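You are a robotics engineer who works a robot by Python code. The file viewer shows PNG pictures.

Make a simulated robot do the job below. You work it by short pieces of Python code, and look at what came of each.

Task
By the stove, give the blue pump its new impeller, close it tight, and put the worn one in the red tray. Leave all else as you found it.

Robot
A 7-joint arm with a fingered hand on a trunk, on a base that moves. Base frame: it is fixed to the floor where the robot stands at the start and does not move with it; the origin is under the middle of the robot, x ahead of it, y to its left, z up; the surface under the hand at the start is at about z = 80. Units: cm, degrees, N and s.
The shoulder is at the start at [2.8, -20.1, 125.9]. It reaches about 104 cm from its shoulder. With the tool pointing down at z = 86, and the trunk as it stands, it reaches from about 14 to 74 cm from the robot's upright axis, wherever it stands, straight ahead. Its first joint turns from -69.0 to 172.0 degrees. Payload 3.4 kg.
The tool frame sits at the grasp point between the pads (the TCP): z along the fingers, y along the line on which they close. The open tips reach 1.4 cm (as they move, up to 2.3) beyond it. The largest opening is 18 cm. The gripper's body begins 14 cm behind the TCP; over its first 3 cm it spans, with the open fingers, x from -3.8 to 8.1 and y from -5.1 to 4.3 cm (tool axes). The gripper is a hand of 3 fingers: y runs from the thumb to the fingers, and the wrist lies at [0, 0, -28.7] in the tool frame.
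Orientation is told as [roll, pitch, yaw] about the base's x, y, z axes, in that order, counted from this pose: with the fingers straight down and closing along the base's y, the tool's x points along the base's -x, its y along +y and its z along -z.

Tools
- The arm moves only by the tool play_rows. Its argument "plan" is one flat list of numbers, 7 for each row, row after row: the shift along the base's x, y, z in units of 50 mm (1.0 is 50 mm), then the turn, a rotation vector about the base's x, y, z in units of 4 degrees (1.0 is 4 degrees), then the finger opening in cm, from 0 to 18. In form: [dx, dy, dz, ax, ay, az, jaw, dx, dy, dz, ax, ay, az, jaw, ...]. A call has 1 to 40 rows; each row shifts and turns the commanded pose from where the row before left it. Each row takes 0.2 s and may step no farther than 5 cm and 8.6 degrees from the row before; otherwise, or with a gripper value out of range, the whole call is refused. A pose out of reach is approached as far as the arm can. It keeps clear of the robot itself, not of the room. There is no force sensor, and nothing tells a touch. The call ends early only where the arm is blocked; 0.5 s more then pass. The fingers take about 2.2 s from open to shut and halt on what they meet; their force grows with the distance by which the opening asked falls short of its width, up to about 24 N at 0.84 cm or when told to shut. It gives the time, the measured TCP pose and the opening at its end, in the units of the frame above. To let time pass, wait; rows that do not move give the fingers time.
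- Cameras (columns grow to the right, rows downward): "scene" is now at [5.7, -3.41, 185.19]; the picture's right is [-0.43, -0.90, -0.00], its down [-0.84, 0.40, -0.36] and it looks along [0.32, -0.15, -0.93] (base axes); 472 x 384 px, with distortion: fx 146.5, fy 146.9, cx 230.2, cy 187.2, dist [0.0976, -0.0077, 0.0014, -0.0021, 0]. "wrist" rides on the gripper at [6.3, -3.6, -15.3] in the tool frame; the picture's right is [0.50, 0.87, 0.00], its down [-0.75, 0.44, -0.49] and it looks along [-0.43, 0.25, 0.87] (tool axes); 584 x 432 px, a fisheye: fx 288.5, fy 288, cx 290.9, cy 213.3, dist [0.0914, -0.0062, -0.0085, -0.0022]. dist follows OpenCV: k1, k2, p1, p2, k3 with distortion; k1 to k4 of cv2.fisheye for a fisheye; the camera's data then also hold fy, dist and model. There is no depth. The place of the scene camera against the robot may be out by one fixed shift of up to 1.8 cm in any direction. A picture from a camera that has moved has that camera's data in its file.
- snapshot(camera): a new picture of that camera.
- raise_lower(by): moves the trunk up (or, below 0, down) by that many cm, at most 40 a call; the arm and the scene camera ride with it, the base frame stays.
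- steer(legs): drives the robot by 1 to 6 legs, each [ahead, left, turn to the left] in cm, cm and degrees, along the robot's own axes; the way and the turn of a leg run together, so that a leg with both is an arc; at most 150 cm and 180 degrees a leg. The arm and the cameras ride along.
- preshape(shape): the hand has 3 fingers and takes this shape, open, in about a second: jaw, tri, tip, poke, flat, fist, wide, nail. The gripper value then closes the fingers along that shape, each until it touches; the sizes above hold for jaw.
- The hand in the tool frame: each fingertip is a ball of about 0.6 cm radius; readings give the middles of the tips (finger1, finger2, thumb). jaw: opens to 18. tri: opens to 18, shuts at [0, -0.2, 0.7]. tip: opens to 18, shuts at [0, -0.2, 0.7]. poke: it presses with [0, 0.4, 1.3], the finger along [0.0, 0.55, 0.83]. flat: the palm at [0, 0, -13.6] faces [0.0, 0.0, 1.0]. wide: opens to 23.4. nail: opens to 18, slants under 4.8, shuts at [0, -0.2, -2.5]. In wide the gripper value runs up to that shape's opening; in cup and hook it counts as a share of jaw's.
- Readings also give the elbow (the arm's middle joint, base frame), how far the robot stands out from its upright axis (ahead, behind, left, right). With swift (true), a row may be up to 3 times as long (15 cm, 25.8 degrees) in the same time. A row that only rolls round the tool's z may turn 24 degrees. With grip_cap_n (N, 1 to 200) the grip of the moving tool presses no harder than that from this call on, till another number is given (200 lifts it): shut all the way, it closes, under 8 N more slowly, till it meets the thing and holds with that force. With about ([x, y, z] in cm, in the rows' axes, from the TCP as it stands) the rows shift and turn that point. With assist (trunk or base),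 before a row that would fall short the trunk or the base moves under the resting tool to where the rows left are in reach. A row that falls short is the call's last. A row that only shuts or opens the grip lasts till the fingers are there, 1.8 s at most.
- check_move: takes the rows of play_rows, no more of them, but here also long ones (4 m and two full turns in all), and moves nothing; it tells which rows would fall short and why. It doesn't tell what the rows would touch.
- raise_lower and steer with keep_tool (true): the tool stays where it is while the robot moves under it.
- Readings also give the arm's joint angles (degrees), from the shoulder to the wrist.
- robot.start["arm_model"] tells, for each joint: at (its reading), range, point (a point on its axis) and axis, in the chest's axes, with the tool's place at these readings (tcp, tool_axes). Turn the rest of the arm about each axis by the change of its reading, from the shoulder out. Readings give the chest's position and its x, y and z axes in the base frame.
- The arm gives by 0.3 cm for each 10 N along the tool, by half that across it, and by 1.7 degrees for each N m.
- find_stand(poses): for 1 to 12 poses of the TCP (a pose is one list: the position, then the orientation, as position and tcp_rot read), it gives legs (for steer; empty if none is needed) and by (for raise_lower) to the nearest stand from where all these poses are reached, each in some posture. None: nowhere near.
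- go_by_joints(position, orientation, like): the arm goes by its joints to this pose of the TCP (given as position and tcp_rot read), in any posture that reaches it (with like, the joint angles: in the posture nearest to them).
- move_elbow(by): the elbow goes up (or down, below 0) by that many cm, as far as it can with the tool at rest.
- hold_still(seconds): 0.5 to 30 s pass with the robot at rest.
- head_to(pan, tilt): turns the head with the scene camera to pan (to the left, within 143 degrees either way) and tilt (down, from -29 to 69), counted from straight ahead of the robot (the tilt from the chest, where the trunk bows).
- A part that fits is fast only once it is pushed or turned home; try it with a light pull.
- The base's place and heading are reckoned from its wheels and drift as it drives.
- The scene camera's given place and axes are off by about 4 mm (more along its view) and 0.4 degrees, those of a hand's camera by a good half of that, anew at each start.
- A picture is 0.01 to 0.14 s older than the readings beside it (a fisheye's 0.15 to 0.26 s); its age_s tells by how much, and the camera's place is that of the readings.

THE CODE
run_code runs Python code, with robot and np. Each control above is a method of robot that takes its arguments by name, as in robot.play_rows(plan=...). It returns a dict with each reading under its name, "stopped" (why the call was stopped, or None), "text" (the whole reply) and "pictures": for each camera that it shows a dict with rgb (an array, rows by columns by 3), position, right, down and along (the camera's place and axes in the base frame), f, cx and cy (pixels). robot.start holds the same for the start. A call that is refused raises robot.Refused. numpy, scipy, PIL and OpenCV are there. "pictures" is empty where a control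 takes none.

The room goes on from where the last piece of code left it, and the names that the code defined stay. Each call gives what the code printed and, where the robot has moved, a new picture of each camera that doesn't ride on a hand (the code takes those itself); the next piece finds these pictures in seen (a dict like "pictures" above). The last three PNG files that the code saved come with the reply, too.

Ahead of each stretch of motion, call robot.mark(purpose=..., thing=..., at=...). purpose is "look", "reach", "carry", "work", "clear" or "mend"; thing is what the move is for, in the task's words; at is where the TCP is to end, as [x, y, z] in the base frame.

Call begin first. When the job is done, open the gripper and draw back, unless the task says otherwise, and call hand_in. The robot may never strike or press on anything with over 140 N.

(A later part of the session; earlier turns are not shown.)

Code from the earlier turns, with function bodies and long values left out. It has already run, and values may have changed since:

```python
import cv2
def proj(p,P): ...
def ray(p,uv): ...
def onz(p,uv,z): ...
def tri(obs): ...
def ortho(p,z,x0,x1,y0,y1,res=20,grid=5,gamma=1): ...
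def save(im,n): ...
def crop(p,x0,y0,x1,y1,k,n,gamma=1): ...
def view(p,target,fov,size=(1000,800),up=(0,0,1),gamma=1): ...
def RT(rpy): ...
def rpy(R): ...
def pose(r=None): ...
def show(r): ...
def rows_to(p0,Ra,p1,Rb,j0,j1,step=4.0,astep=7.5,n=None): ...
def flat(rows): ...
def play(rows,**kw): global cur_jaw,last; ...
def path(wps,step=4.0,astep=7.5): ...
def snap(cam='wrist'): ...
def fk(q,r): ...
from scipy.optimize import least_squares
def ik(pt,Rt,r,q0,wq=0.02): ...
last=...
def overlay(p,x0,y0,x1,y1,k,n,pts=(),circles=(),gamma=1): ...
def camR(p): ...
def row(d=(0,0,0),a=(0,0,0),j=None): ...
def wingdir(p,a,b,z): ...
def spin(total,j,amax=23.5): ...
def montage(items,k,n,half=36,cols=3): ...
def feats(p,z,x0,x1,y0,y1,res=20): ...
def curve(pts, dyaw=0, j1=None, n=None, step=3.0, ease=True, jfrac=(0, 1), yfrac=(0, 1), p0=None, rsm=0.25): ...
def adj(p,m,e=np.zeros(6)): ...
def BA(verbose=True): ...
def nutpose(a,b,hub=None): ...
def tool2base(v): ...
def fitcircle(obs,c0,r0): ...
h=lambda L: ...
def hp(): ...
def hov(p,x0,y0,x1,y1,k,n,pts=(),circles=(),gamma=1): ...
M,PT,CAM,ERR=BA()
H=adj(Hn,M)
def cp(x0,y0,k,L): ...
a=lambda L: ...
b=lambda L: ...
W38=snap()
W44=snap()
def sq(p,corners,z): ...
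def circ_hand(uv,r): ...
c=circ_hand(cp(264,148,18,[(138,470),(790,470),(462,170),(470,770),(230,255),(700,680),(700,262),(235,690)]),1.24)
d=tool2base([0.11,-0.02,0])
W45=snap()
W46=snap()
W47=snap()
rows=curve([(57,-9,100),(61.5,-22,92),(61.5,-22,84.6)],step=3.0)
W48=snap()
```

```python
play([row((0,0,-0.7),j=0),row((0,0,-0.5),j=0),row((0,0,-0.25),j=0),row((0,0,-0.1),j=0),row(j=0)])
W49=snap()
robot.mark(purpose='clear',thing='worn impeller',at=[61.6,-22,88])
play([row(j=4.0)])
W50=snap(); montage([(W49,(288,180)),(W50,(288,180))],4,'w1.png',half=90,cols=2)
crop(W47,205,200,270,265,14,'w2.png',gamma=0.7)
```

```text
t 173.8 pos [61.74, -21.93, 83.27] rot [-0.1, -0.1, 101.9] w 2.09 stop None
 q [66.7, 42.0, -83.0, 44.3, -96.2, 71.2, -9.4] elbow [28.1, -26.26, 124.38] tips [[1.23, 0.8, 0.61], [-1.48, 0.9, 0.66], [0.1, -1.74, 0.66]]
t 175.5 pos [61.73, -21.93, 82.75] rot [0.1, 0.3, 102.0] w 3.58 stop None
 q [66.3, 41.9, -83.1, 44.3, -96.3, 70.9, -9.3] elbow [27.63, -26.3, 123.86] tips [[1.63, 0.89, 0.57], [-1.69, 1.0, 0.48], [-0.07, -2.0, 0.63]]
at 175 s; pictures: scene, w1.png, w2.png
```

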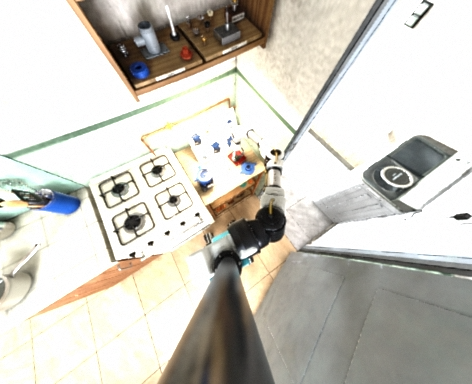

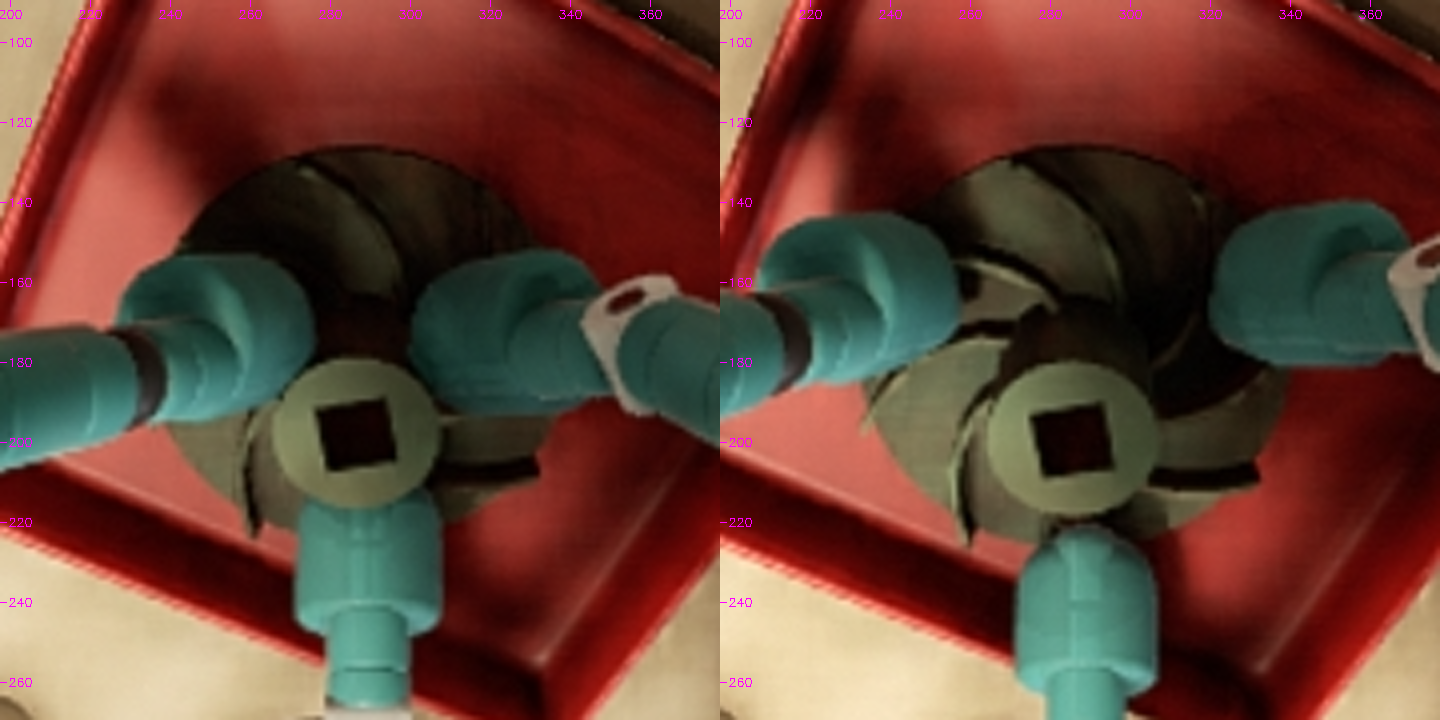

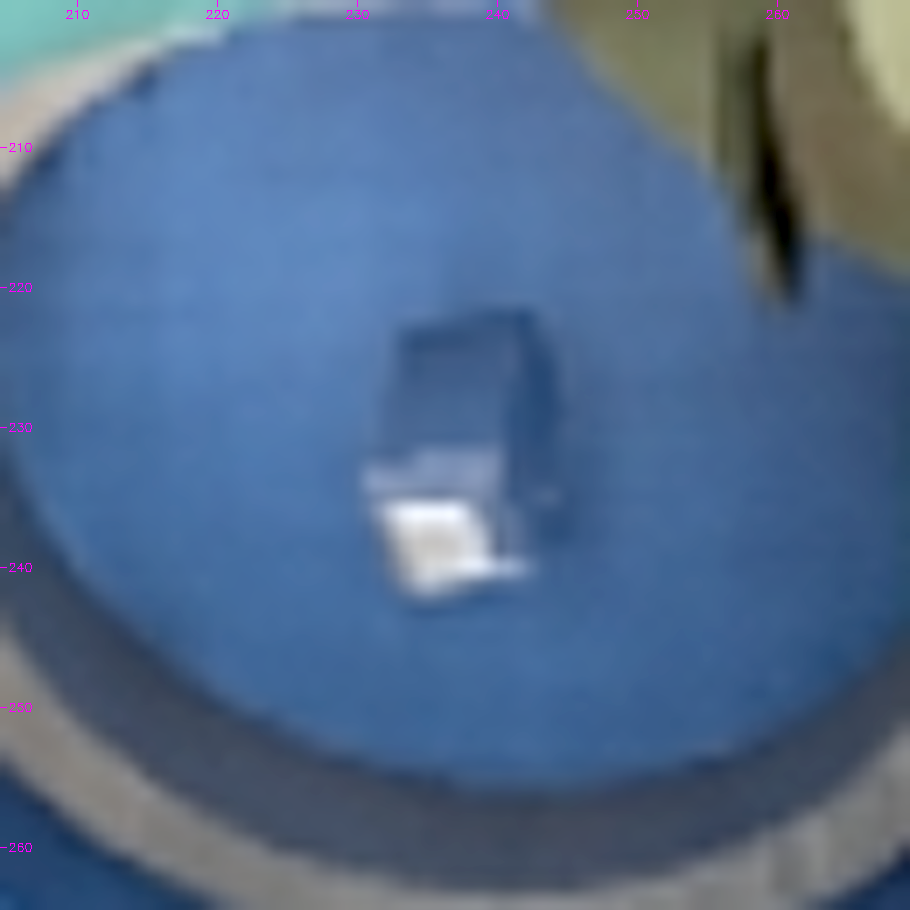

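```python
rows=curve([(61.7,-22,90),(45.5,-5,90),(45.53,-4.13,86)],dyaw=60-102,j1=4.0,yfrac=(0.15,0.7))
print(robot.check_move(plan=flat(rows))['text'])
robot.mark(purpose='reach',thing='new impeller',at=[45.53,-4.13,82.8])
play(rows)
W51=snap(); hov(W51,200,80,380,260,5,'w1.png');save(cv2.resize(W51['rgb'],None,fx=2,fy=2,interpolation=cv2.INTER_CUBIC),'w.png')
```

```text
every row is in reach
fingertips at the last pose, as now bent (base frame): [[43.7, -5.1, 85.6], [45.3, -2.2, 85.6], [47.1, -5.2, 85.5]]
t 178.6 pos [45.34, -3.99, 86.21] rot [0.3, 0.1, 60.0] w 4.04 stop None
 q [66.1, 50.8, -87.6, 95.3, -107.0, 75.6, 76.4] elbow [24.3, -30.91, 125.12] tips [[2.38, 1.26, 0.76], [-2.43, 1.39, 0.67], [-0.02, -2.73, 0.68]]
at 179 s; pictures: scene, w1.png, w.png
```

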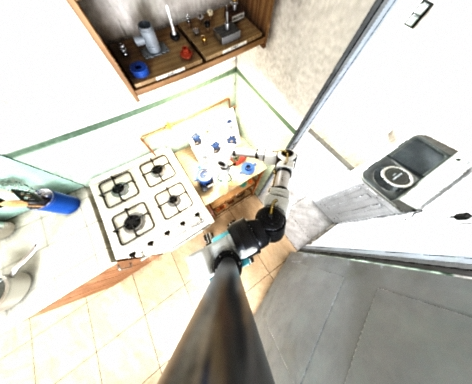

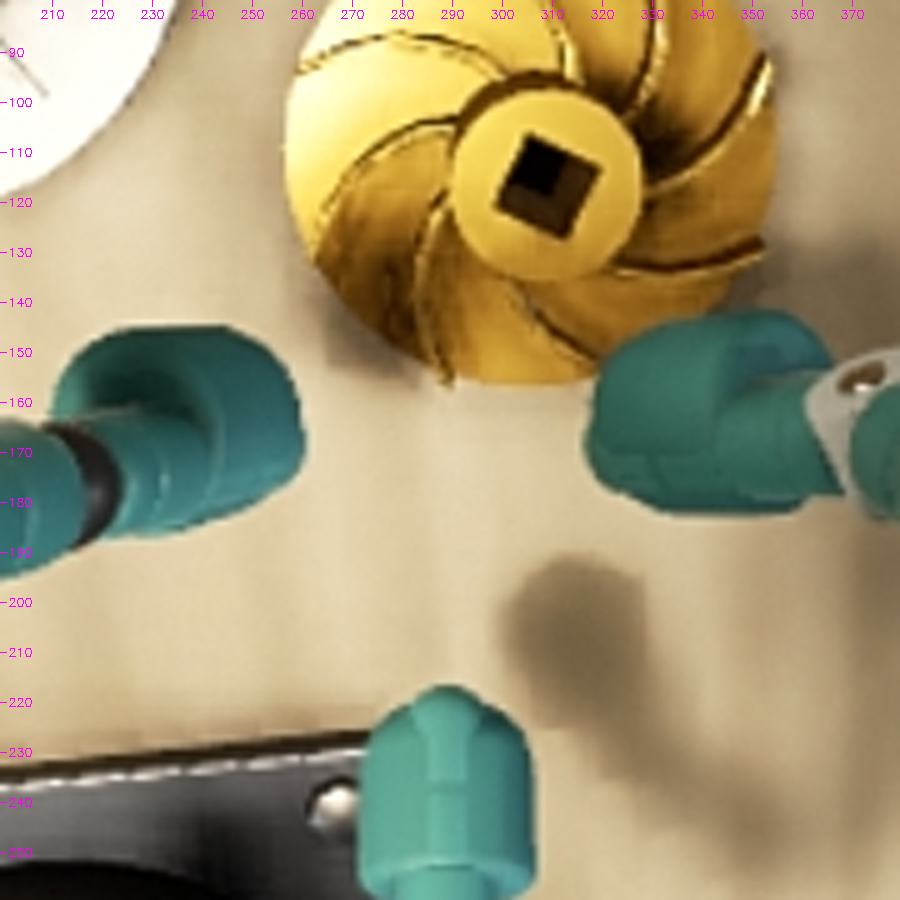

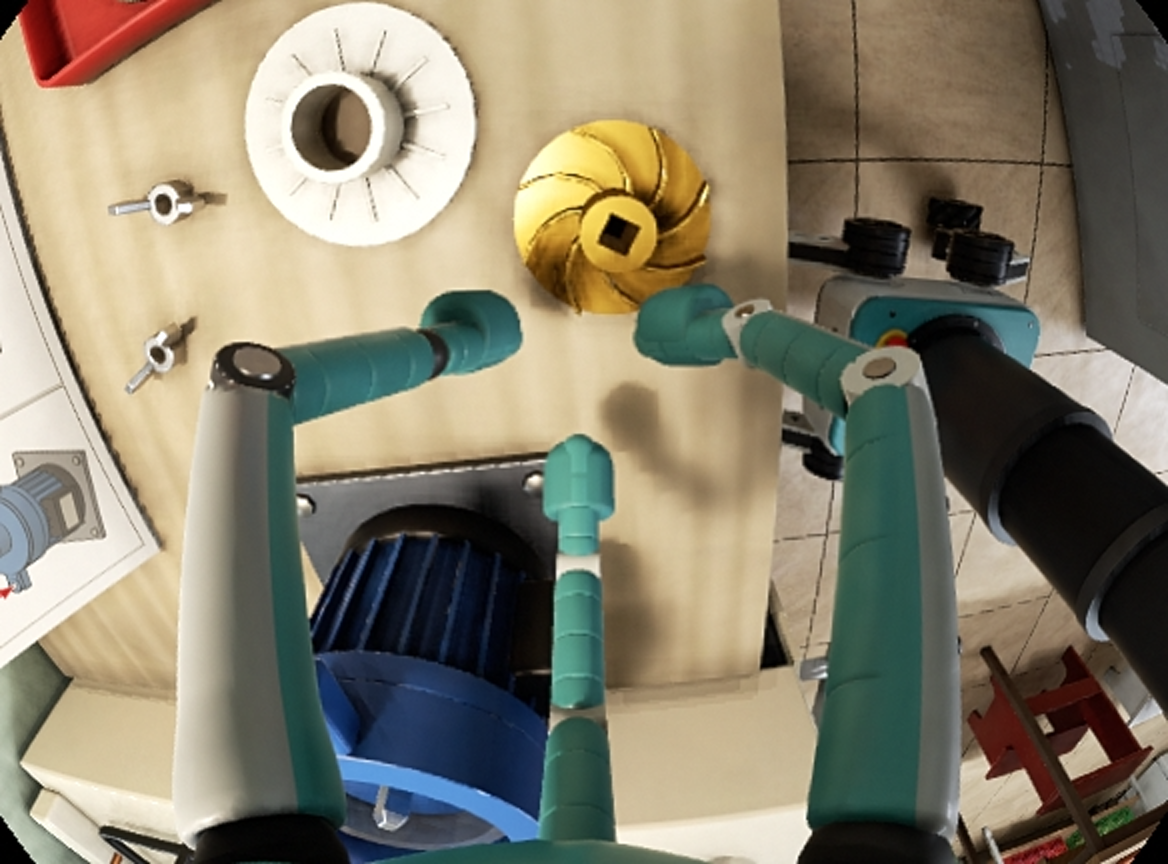

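```python
c51=adj(W51,M)
print('imp now',onz(c51,[(309.2,116.8)],82.88), 'bolt',onz(c51,[(266.5,241)],80.6),PT['bolt1'])
print('W47 imp',onz(adj(W47,M),[(363.5,148.5)],82.88))
print('sheet',onz(c51,[(80,274.5)],80),PT['sheet'])
print('disc',onz(c51,[(164.5,63.5)],82.1),onz(adj(W47,M),[(362.5,55.5)],82.1))
print(W51['position'],last['text'])
save(np.hstack([ortho(adj(p,M),82.9,36,60,-20,6,res=25,grid=2) for p in (W47,W48,W51)][::2]),'w1.png')
save(cv2.resize(W50['rgb'],None,fx=2,fy=2,interpolation=cv2.INTER_CUBIC),'w.png')
```

```text
imp now [[43.98662966 -8.04847125 82.88      ]] bolt [[47.25557545  3.08803124 80.6       ]] [47.14281979  3.27579566 80.63335663]
W47 imp [[45.61639894 -4.34431916 82.88      ]]
sheet [[69.39059396  8.68947917 80.        ]] [69.35644624  8.55668474 80.00845105]
disc [[ 53.41252708 -11.7888917   82.1       ]] [[ 53.44448844 -11.87983143  82.1       ]]
[ 45.4  -11.35 101.48] t: 178.6
position: [45.34, -3.99, 86.21]
tcp_rot: [0.3, 0.1, 60.0]
gripper_width: 4.04
shape: jaw
fingertips: [[2.38, 1.26, 0.76], [-2.43, 1.39, 0.67], [-0.02, -2.73, 0.68]]
joint angles: [66.1, 50.8, -87.6, 95.3, -107.0, 75.6, 76.4]
elbow: [24.3, -30.91, 125.12]
joints allow a turn about the tool's z of: [100.0, -250.0]
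trunk travel left (down, up): [-46.7, 7.6]
robot x, y, heading: [-2.75, 17.07, -0.0]
stands out: [58.1, 27.4, 26.3, 55.9]
chest position: [-2.11, 16.48, 135.74]
chest axes: [[1.0, 0.0025, -0.0059], [-0.0025, 1.0, 0.0047], [0.0059, -0.0047, 1.0]]
head pan, tilt: [-25.5, 68.8]
at 179 s; pictures: w1.png, w.png
```

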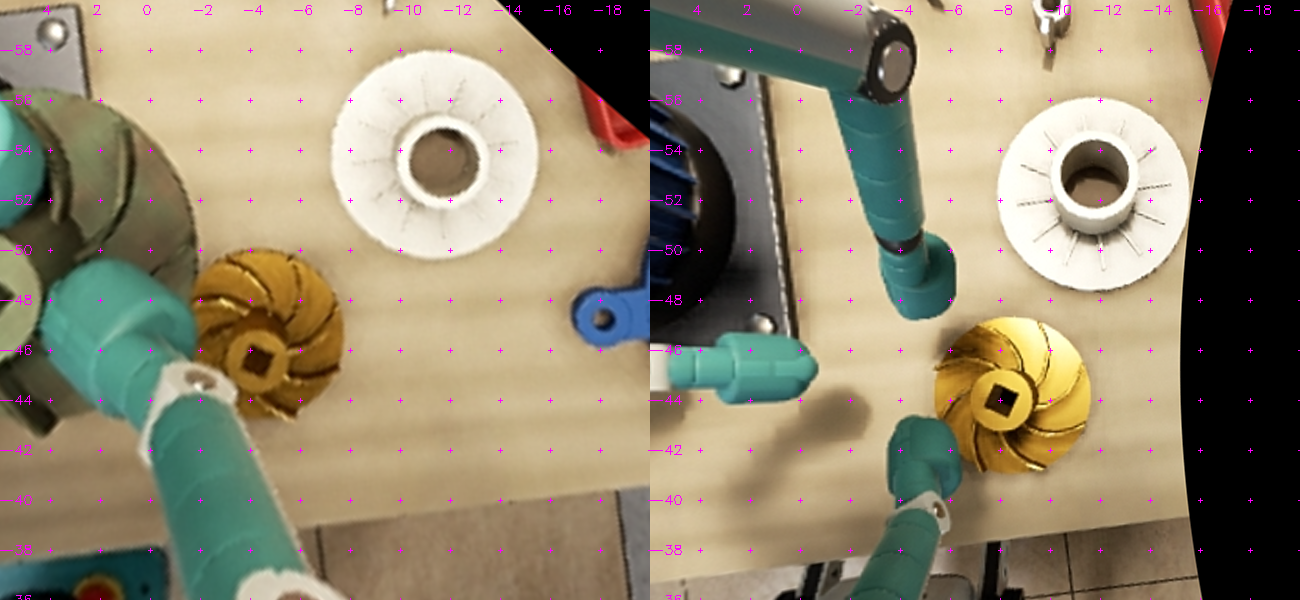

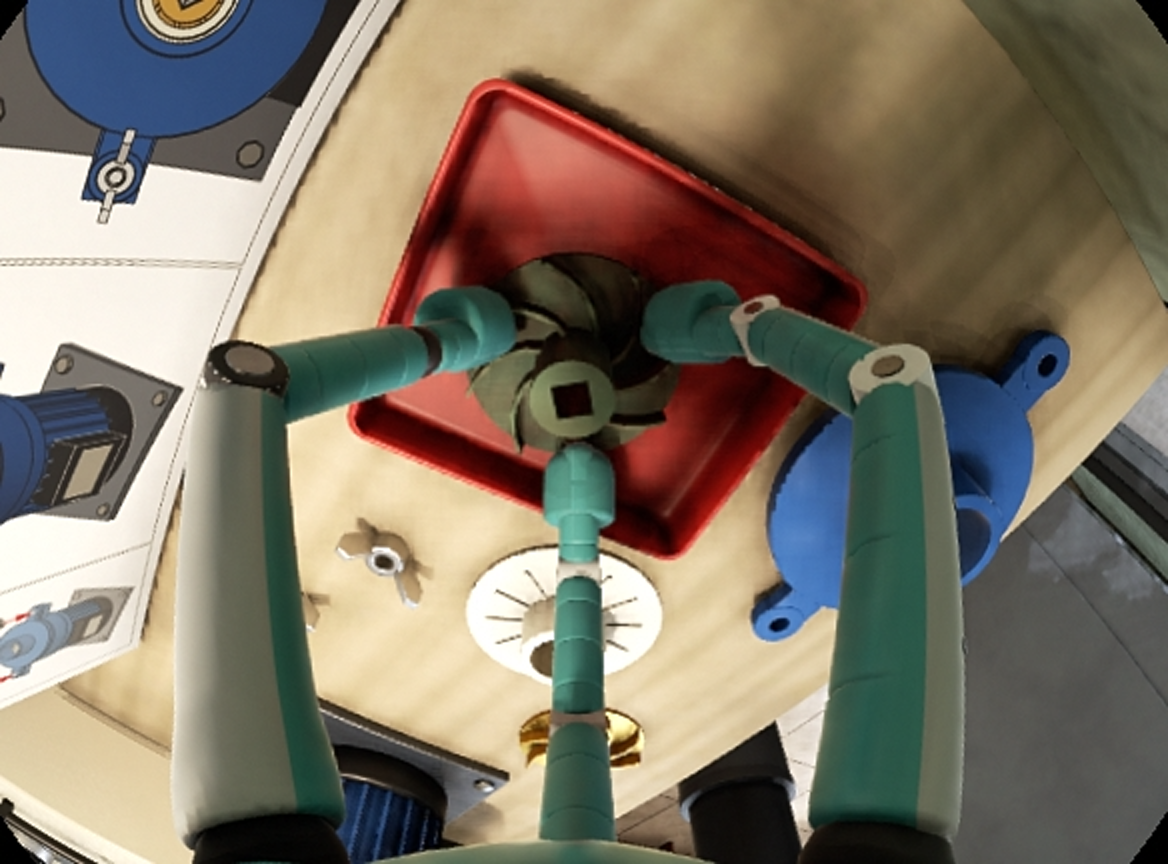

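```python
W52=snap(); print(W52['age_s'], np.abs(W52['rgb'][60:160,250:360].astype(float)-W51['rgb'][60:160,250:360]).mean())
hov(W52,284,92,334,142,18,'w1.png')
save(np.hstack([ortho(adj(p,M),80.3,36,60,-20,6,res=25,grid=2) for p in (W50,W52)]),'w2.png')
```

```text
0.199 6.066090909090909
at 179 s; pictures: w1.png, w2.png
```

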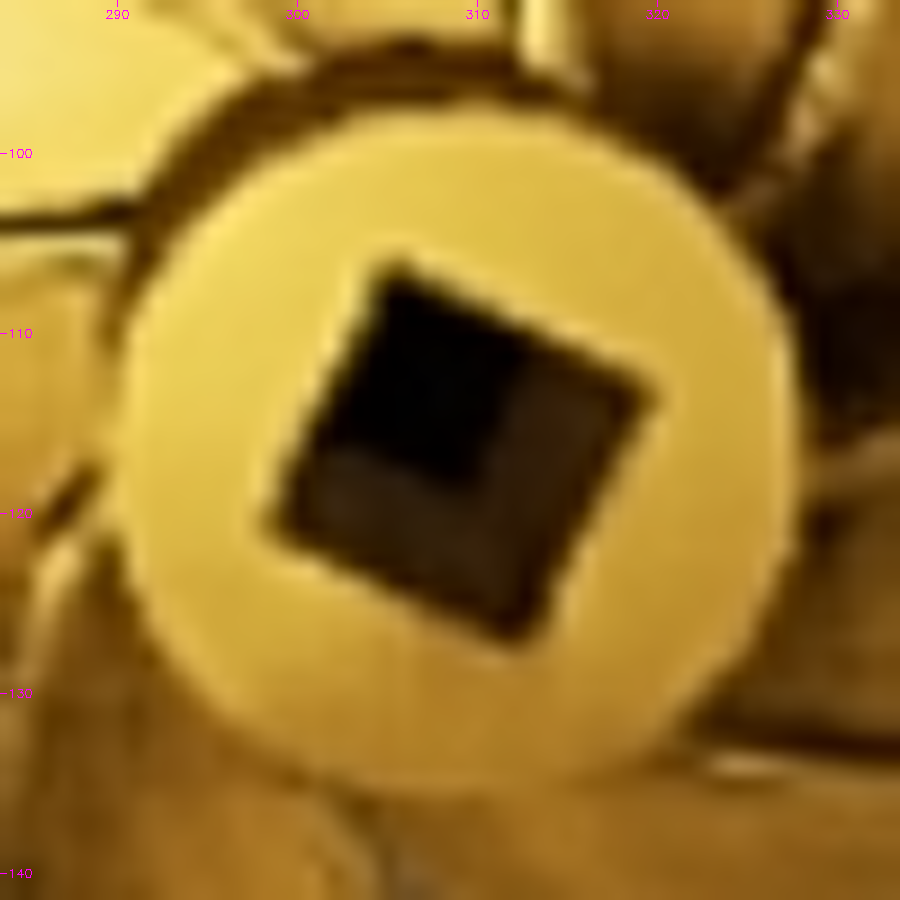

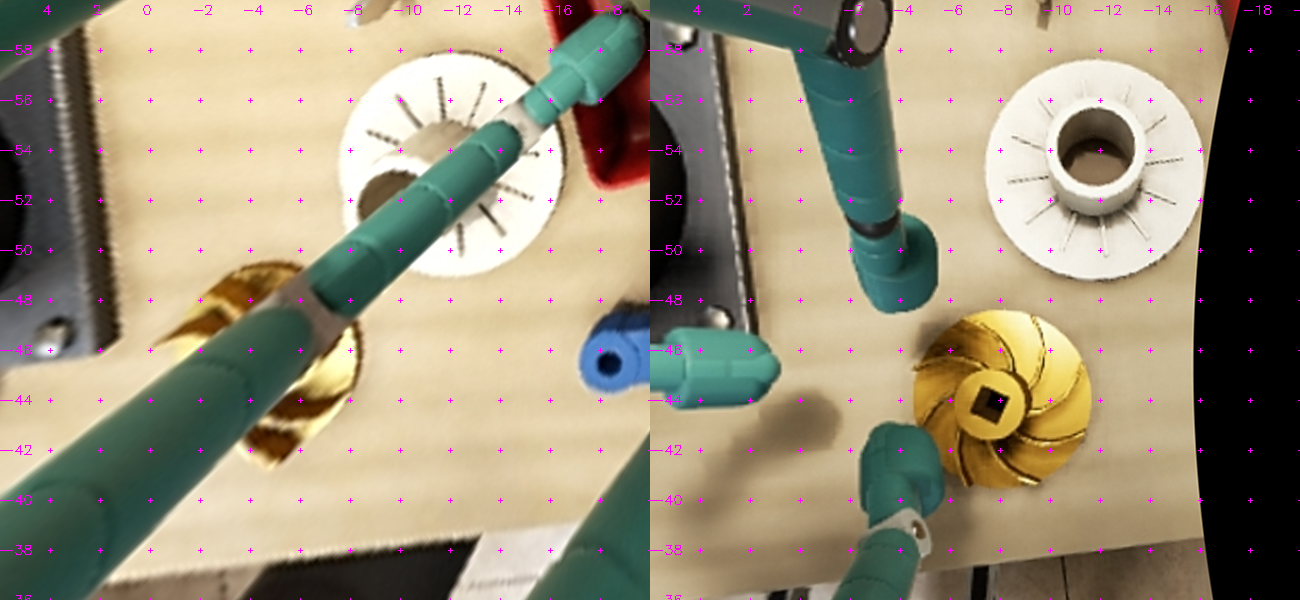

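```python
c=circ_hand(cp(284,92,18,[(112,455),(805,440),(460,103),(450,797),(215,205),(715,205),(205,700),(700,700)]),1.24);print(c)
print(sq(H,cp(284,92,18,[(388,255),(662,388),(527,655),(260,527)]),c[2]),sq(c51,cp(284,92,18,[(388,255),(662,388),(527,655),(260,527)]),82.88))
d=tool2base([c[0],c[1],0]);d[2]=0;print(d)
robot.mark(purpose='mend',thing='new impeller',at=list(np.round(pose()[0]+d+[0,0,-1.2],2)))
play([row(d*.3,j=4),row(d*.4+[0,0,-0.2],j=4),row(d*.3+[0,0,-0.5],j=4),row([0,0,-0.5],j=4)])
W53=snap(); hov(W53,248,140,328,220,11,'w1.png')
```

```text
[  5.18709132  -3.28309102 -15.30340579]
(array([ 6.39, -3.57]), np.float64(85.8), np.float64(0.0)) (array([44.  , -8.04]), np.float64(65.1), np.float64(1.07))
[ 0.24964454 -6.133695    0.        ]
t 179.8 pos [45.8, -10.19, 84.84] rot [0.2, 0.0, 60.0] w 4.04 stop None
 q [64.8, 56.1, -88.0, 91.8, -105.3, 71.8, 68.1] elbow [21.21, -32.75, 126.05] tips [[2.38, 1.26, 0.76], [-2.43, 1.39, 0.67], [-0.02, -2.73, 0.68]]
at 180 s; pictures: scene, w1.png
```

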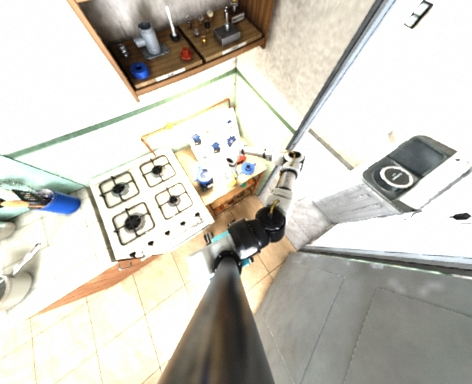

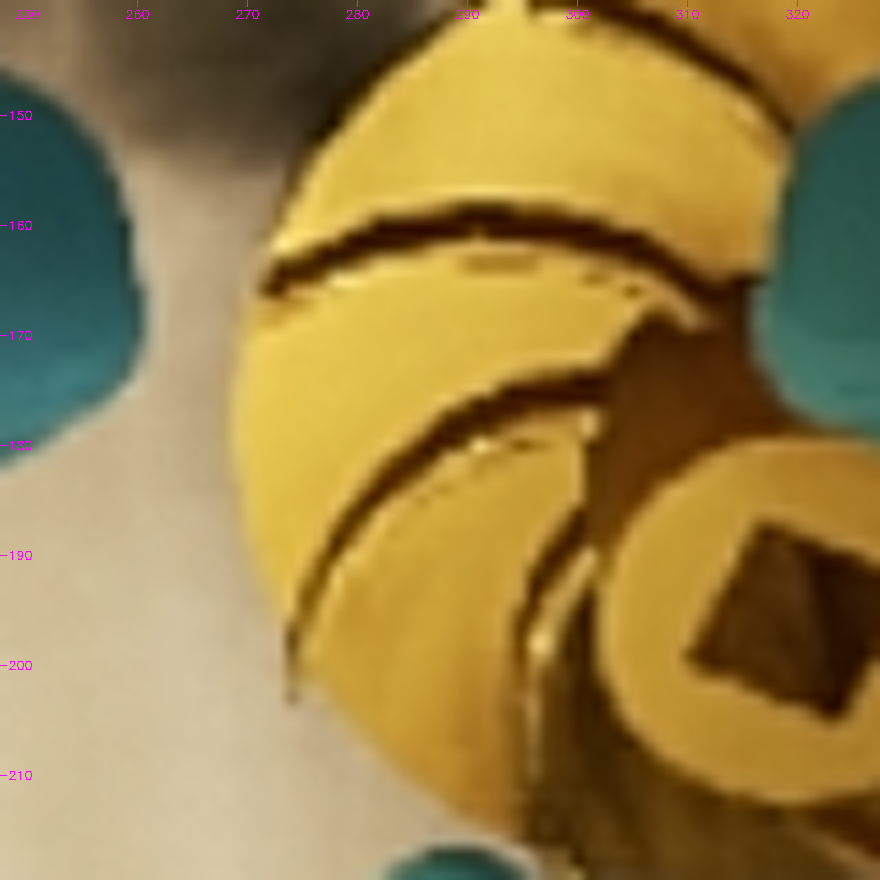

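```python
def circ_hand(uv,r,z0=2):
    c0=onz(H,uv,z0).mean(0)
    s=least_squares(lambda x:np.linalg.norm(onz(H,uv,x[2])[:,:2]-x[:2],axis=1)-r,c0); assert abs(s.x[2]-z0)<3 and np.abs(s.fun).max()<0.15,(s.x,s.fun); return s.x
print(circ_hand(cp(284,92,18,[(112,455),(805,440),(460,103),(450,797),(215,205),(715,205),(205,700),(700,700)]),1.24,3))
c=onz(H,[(320,195.7)],1.95)[0]; d=tool2base([c[0],c[1],0]);d[2]=0;print(c,d,pose()[0]+d)
hov(W53,280,156,360,236,11,'w1.png',circles=[(c,1.24)])
```

```text
[ 4.13537746 -0.8920022   3.18337512]
[0.22629805 2.28558247 1.95      ] [-2.09250945  0.94680441  0.        ] [43.70749055 -9.24319559 84.84      ]
at 180 s; pictures: w1.png
```

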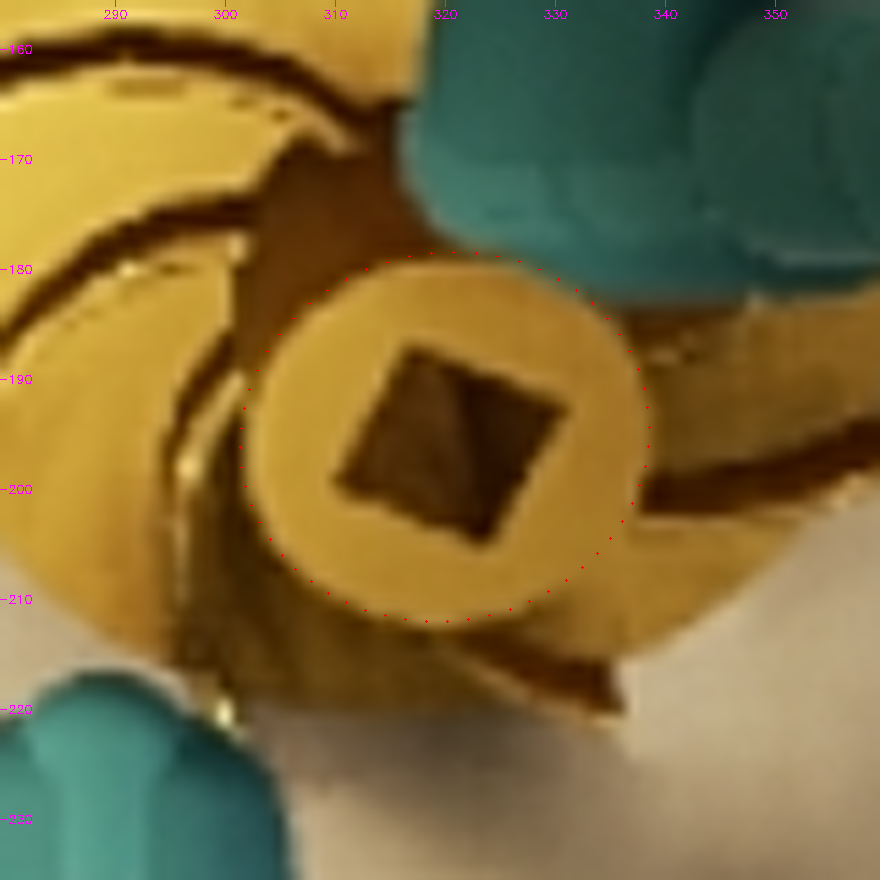

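```python
last=robot.hold_still(seconds=1.0); show(last)
W54=snap()
save(np.hstack([ortho(adj(p,M),82.9,36,60,-20,6,res=18,grid=2) for p in (W52,W53,W54)]),'w2.png')
hov(W54,280,156,360,236,11,'w1.png',circles=[(c,1.24)])
```

```text
t 180.8 pos [45.79, -10.17, 84.83] rot [0.2, 0.1, 60.0] w 4.04 stop None
 q [64.8, 56.1, -88.1, 91.9, -105.3, 71.8, 68.2] elbow [21.6, -32.9, 125.88] tips [[2.38, 1.26, 0.76], [-2.43, 1.39, 0.67], [-0.02, -2.73, 0.68]]
at 181 s; pictures: scene, w2.png, w1.png
```

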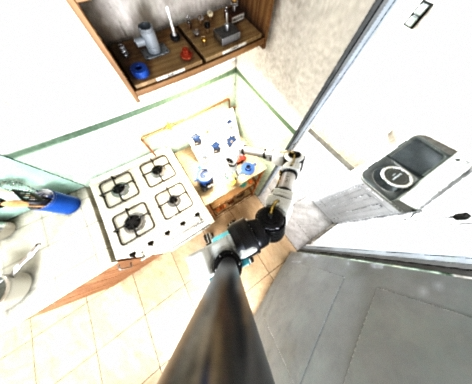

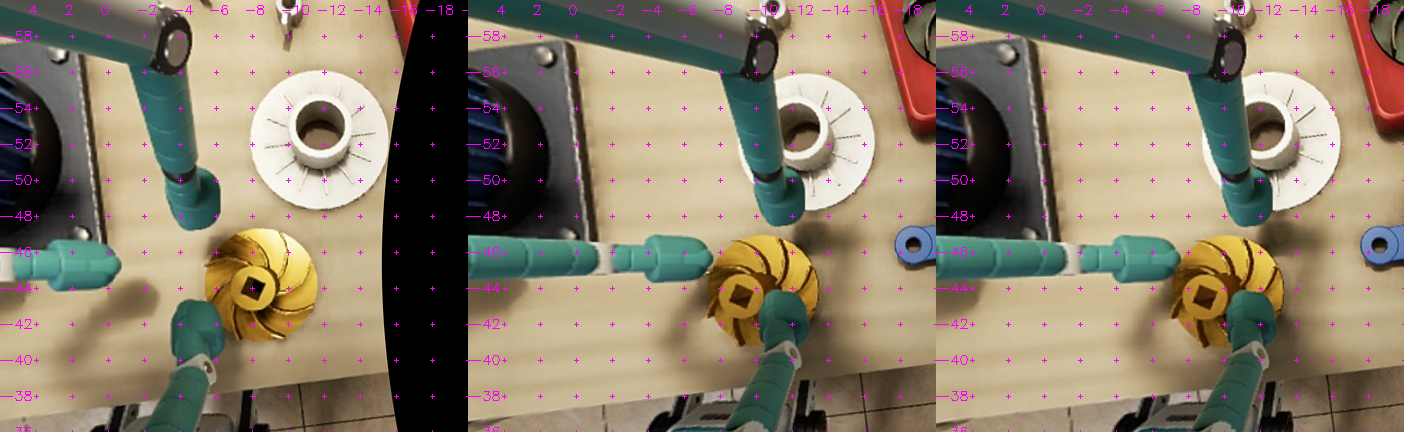

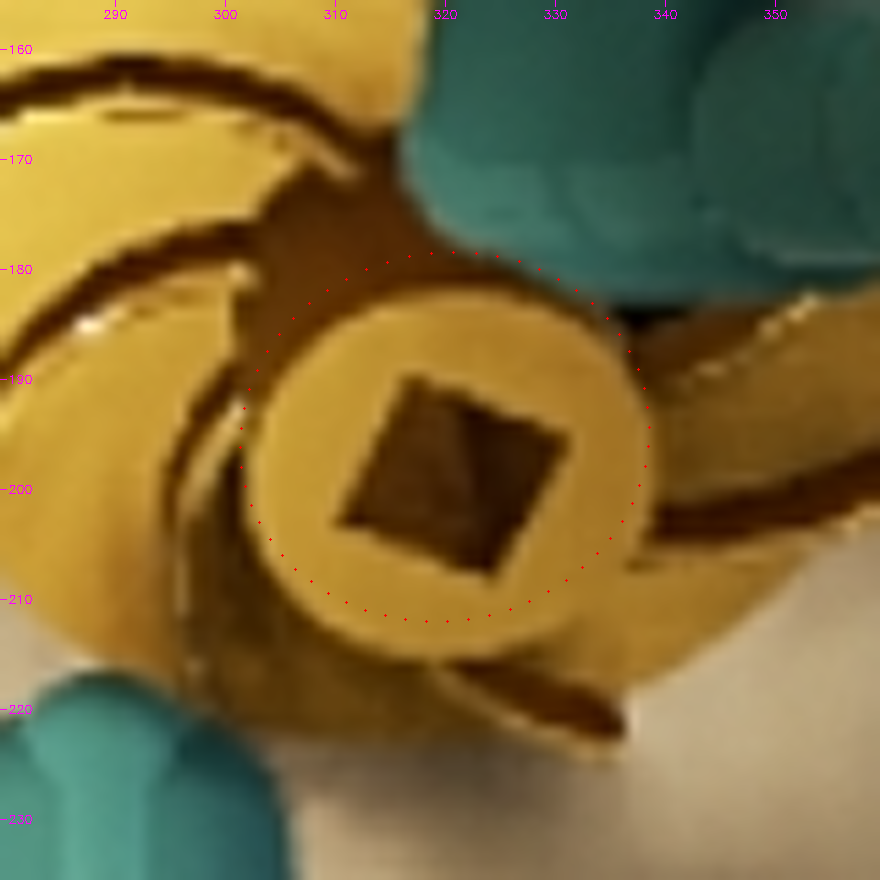

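```python
c=circ_hand(cp(280,156,11,[(243,480),(660,465),(455,287),(445,662),(305,345),(595,335),(305,610),(600,600)]),1.24,2);print(c)
assert abs(c[2]-1.9)<0.6
c=onz(H,[(320.4,198.7)],1.9)[0]; d=tool2base([c[0],c[1],0]);d[2]=0;print(c,d)
robot.mark(purpose='reach',thing='new impeller',at=list(np.round(pose()[0]+d+[0,0,-2.0],2)))
play([row(d*.45,j=4),row(d*.45+[0,0,-0.2],j=4),row(d*.1+[0,0,-0.8],j=4),row([0,0,-0.7],j=3.8),row([0,0,-0.3],j=3.8),row(j=3.8)])
W55=snap(); hov(W55,228,130,348,250,7,'w1.png',circles=[((0,0,-0.1),1.24)])
```

```text
[0.18974901 2.31099215 1.52888828]
[0.07102564 2.41223714 1.9       ] [-2.12455133  1.14461403  0.        ]
t 182.5 pos [43.32, -9.08, 82.87] rot [0.3, 0.1, 60.1] w 3.75 stop None
 q [62.5, 56.3, -88.8, 94.8, -108.0, 70.1, 71.7] elbow [20.98, -32.96, 125.02] tips [[2.1, 1.34, 0.73], [-2.15, 1.16, 0.83], [-0.06, -2.46, 0.74]]
at 182 s; pictures: scene, w1.png
```

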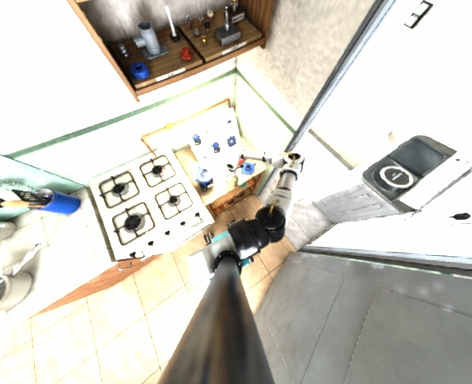

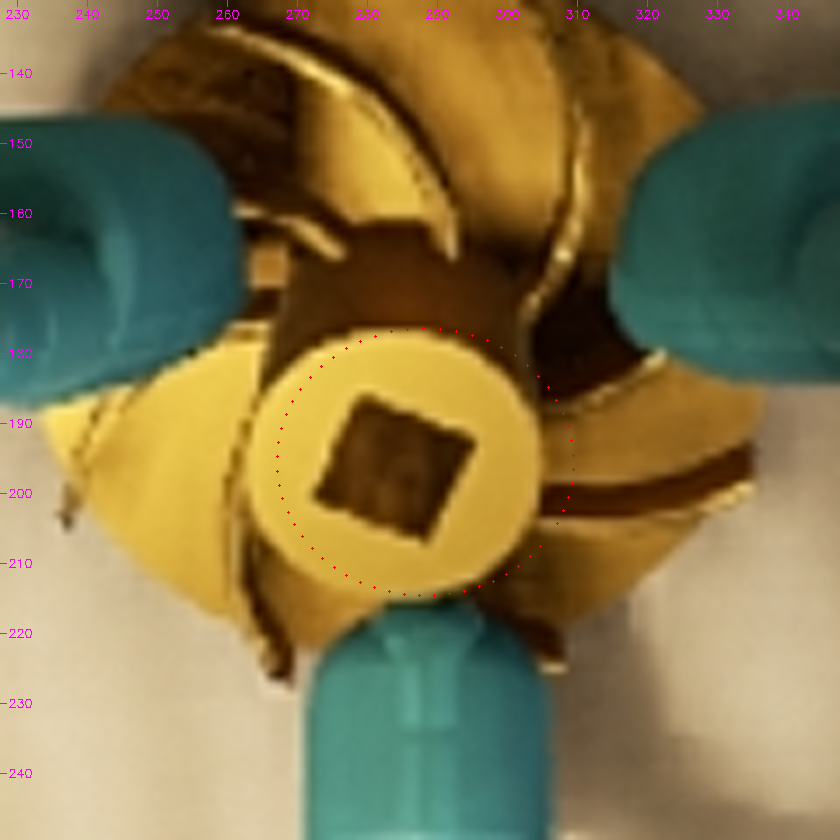

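```python
d=tool2base([-0.11,-0.19,0]);d[2]=0
play([row(d,j=3.4),row(j=0)],grip_cap_n=12)
W56=snap()
robot.mark(purpose='carry',thing='new impeller',at=[52.2,9.6,94.2])
play([row((0,0,z),j=0) for z in (0.5,1.0,1.5,2.0)]+[row(j=0)])
W57=snap(); montage([(W56,(288,180)),(W57,(288,180))],5,'w1.png',half=70,cols=2)
```

```text
t 184.1 pos [43.7, -9.02, 82.9] rot [0.3, 0.1, 60.1] w 2.03 stop None
 q [62.6, 56.1, -88.7, 94.3, -107.7, 70.1, 71.3] elbow [20.88, -33.4, 124.97] tips [[1.32, 0.81, 0.68], [-1.48, 0.83, 0.69], [0.04, -1.39, 0.67]]
t 185.4 pos [43.59, -9.07, 87.89] rot [0.3, 0.0, 60.0] w 2.02 stop None
 q [66.0, 58.5, -86.6, 99.0, -105.5, 75.3, 72.2] elbow [20.64, -34.37, 127.12] tips [[1.32, 0.81, 0.68], [-1.48, 0.83, 0.69], [0.04, -1.39, 0.67]]
at 185 s; pictures: scene, w1.png
```

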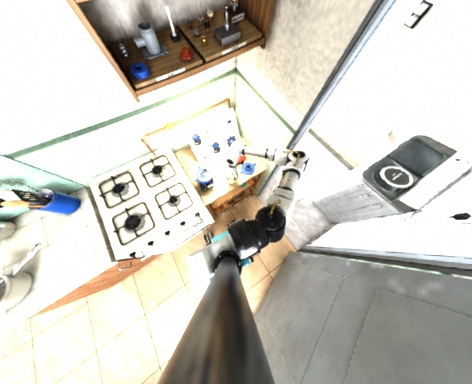

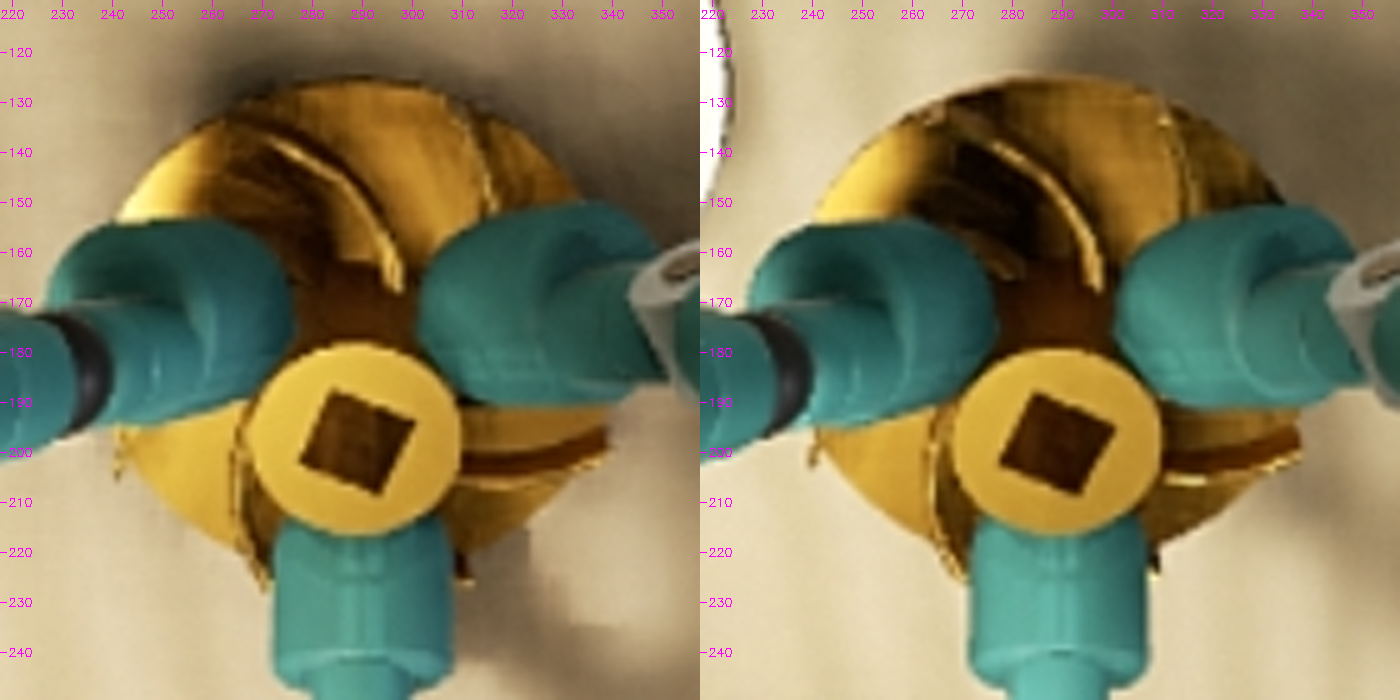

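```python
L=np.array([(1036,390),(1117,422),(1082,497),(998,462)])/5-[140,0]+[218,110]-0.5
print('bore in hand',sq(H,L,-0.1),'in base',sq(adj(W57,M),L,88.0))
c47=adj(W47,M)
print('shaft top',sq(c47,cp(205,200,14,[(378,500),(465,495),(495,575),(410,597)]),93.6))
A,B=onz(c47,cp(205,200,14,[(393,328),(530,308)]),91.3);print('shaft foot edge',np.degrees(np.arctan2(*(B-A)[[1,0]]))%90,A,B)
A,B=onz(c47,cp(205,200,14,[(362,465),(500,447)]),93.2);print('shaft shoulder edge',np.degrees(np.arctan2(*(B-A)[[1,0]]))%90,A,B)
overlay(adj(W57,M),253,162,323,232,12,'w1.png')
```

```text
bore in hand (array([-0.09,  0.11]), np.float64(84.1), np.float64(1.06)) in base (array([43.5 , -8.86]), np.float64(65.8), np.float64(1.06))
shaft top (array([52.34,  9.4 ]), np.float64(52.8), np.float64(0.69))
shaft foot edge 51.292866503075174 [53.04901522  9.59038287 91.3       ] [52.39613343  8.77566108 91.3       ]
shaft shoulder edge 50.67687312107614 [52.99692084  9.4904528  93.2       ] [52.36796038  8.7226458  93.2       ]
at 185 s; pictures: w1.png
```

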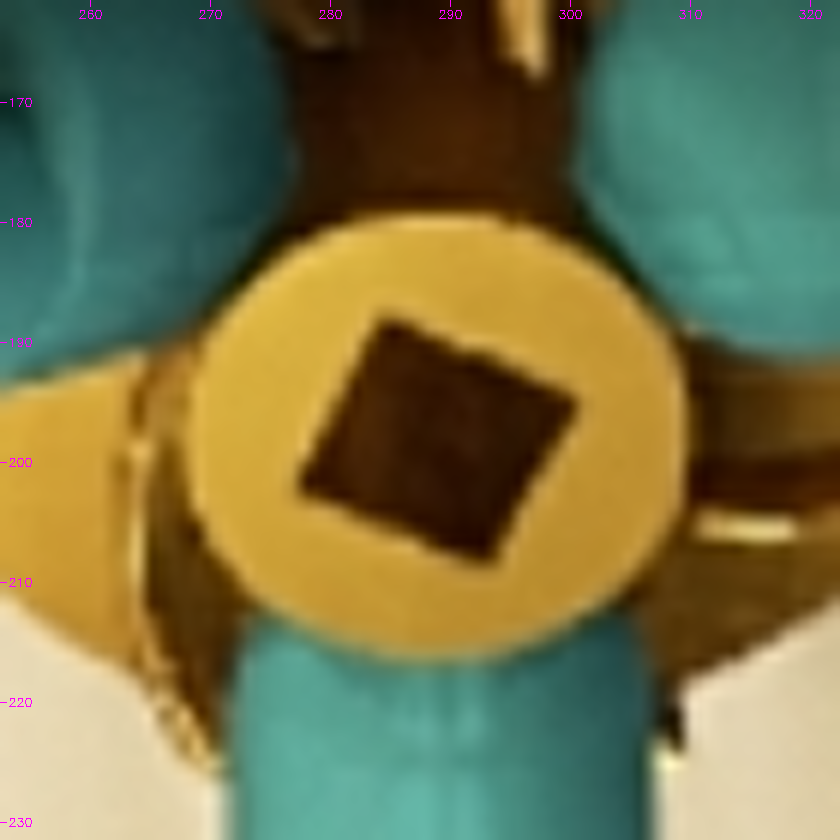

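```python
rows=curve([(45,-7,100.5),(52.2,9.6,101),(52.2,9.6,97.6)],dyaw=-14.0,yfrac=(0.1,0.8))+[row(j=0)]
play(rows)
W58=snap(); hov(W58,180,40,400,290,4,'w1.png')
```

```text
t 188.7 pos [52.36, 9.41, 97.5] rot [0.1, 0.0, 45.7] w 1.85 stop None
 q [76.6, 31.9, -83.6, 84.9, -101.6, 88.2, 97.0] elbow [33.35, -20.43, 128.21] tips [[1.32, 0.81, 0.68], [-1.48, 0.83, 0.69], [0.04, -1.39, 0.67]]
at 189 s; pictures: scene, w1.png
```

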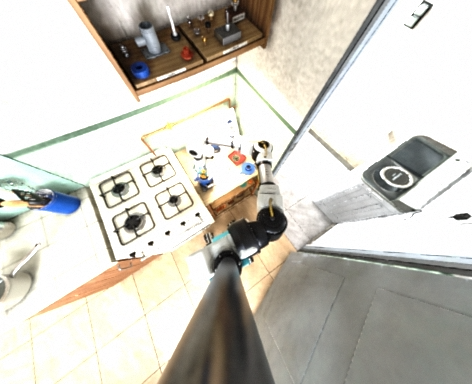

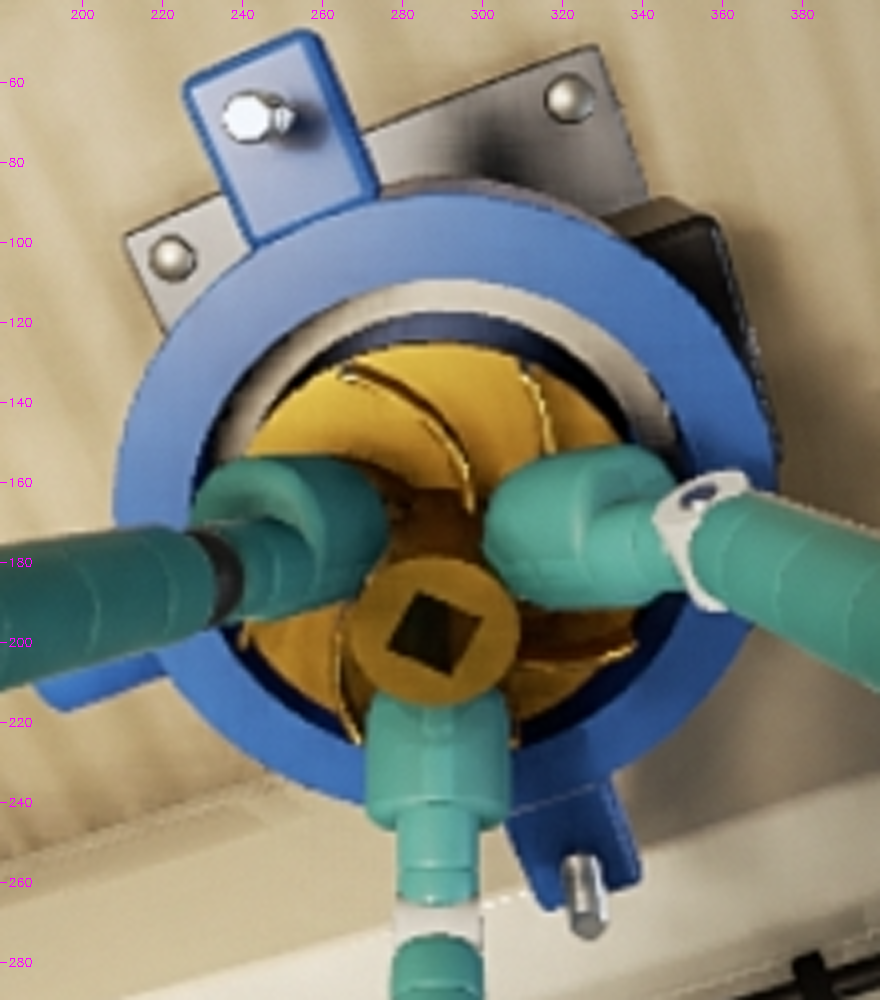

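```python
from scipy.ndimage import map_coordinates
def edgepts(p,cam,c,r,win=3.5,n=120,mask=None):
    im=p['rgb'].astype(float); a=np.linspace(0,2*np.pi,n,endpoint=False); e=np.c_[np.cos(a),np.sin(a),0*a]
    u=proj(cam,np.array(c)+r*e);N=proj(cam,np.array(c)+(r+.05)*e)-u
    T=np.gradient(u,axis=0);T/=np.linalg.norm(T,axis=1,keepdims=True);N=N-T*np.sum(N*T,1,keepdims=True);N/=np.linalg.norm(N,axis=1,keepdims=True)
    s=np.arange(-win,win+.01,.2);out=[]
    for ui,ni,ti in zip(u,N,T):
        if mask and not mask(*ui): continue
        prof=0
        for o in(-1,0,1):
            q=ui+s[:,None]*ni+o*ti; prof=prof+np.stack([map_coordinates(im[...,k],[q[:,1],q[:,0]],order=1) for k in range(3)],1)/3
        g=np.linalg.norm(prof[5:]-prof[:-5],axis=1); i=g.argmax()
        if g[i]<14 or i in(0,len(g)-1): continue
        w=np.clip(g-0.6*g[i],0,None)*(abs(np.arange(len(g))-i)<6); out.append(ui+ni*((w@((s[5:]+s[:-5])/2))/w.sum()))
    return np.array(out)
def notfinger(p):
    im=p['rgb'].astype(float); R_,G,B=im[...,0],im[...,1],im[...,2]
    m=((G>R_*1.25+4)&(G>B*0.9)).astype(np.uint8); m=cv2.dilate(cv2.morphologyEx(m,cv2.MORPH_OPEN,np.ones((3,3),np.uint8)),np.ones((11,11),np.uint8))
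    return lambda u,v: 3<u<580 and 3<v<428 and not m[int(v),int(u)]
def fitc(p,c,r,free='xyz',cam=None,win=3.5,mask=None):
    cam=cam or H; nf=notfinger(p); mk=(lambda u,v: nf(u,v) and mask(u,v)) if mask else nf
    x=np.array([*c,r],float); idx=['xyzr'.index(k) for k in free]
    for w in (win,min(win,2.2),min(win,2.0)):
        uv=edgepts(p,cam,x[:3],x[3],w,mask=mk)
        def f(y):
            z=x.copy();z[idx]=y; return np.linalg.norm(onz(cam,uv,z[2])[:,:2]-z[:2],axis=1)-z[3]
        s=least_squares(f,x[idx],loss='cauchy',f_scale=0.03); x[idx]=s.x
    return x.round(3),len(uv),round(float(np.median(np.abs(s.fun))),3)
def studs(a,b,D=15.65):
    zs=np.linspace(-4,14,37); d=[np.linalg.norm(np.diff(onz(H,[a,b],z),axis=0)) for z in zs]
    z=np.interp(D,d,zs);A,B=onz(H,[a,b],z);return ((A+B)/2).round(2),round(np.degrees(np.arctan2(*(B-A)[[1,0]])),1)
print('W44 rim in',fitc(W44,(0.11,-0.02,4.05),4.6,'xyr'),'out',fitc(W44,(0.11,-0.02,4.05),6.1,'xyr'),'hub',fitc(W44,(0.11,-0.02,3.18),1.24,'xyz'))
print('W44 studs',studs((363.5,84.5),(233,257)))
print('W58 studs',studs((241,68.8),(326.3,270)))
print('W58 rim in',fitc(W58,(0.1,0.2,4.05),4.6,'xyr',win=5),'out',fitc(W58,(0.1,0.2,4.05),6.1,'xyr',win=5))
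for n,p in (('W56',W56),('W57',W57),('W58',W58)):
    print(n,'hub',fitc(p,(-0.09,0.11,-0.1),1.24,'xy'),'disc',fitc(p,(-0.05,0.05,2.6),3.52,'xyr'))
hov(W58,253,162,323,232,12,'w1.png',gamma=0.6)
```

```text
W44 rim in (array([-0.064,  0.066,  4.05 ,  4.593]), 72, 0.006) out (array([-0.046,  0.047,  4.05 ,  5.992]), 69, 0.012) hub (array([-3.000e-03,  4.500e-02,  3.485e+00,  1.240e+00]), 120, 0.005)
W44 studs (array([-0.16,  0.15,  2.65]), np.float64(-175.3))
W58 studs (array([-0.13,  0.22,  2.12]), np.float64(128.7))
W58 rim in (array([-0.155,  0.282,  4.05 ,  4.632]), 71, 0.008) out (array([-0.158,  0.268,  4.05 ,  6.022]), 84, 0.018)
W56 hub (array([-0.093,  0.083, -0.1  ,  1.24 ]), 46, 0.011) disc (array([-0.035,  0.032,  2.6  ,  3.58 ]), 55, 0.011)
W57 hub (array([-0.132,  0.112, -0.1  ,  1.24 ]), 42, 0.008) disc (array([ 0.031, -0.093,  2.6  ,  3.553]), 57, 0.017)
W58 hub (array([-0.125,  0.069, -0.1  ,  1.24 ]), 38, 0.007) disc (array([ 0.028, -0.011,  2.6  ,  3.567]), 56, 0.011)
at 189 s; pictures: w1.png
```

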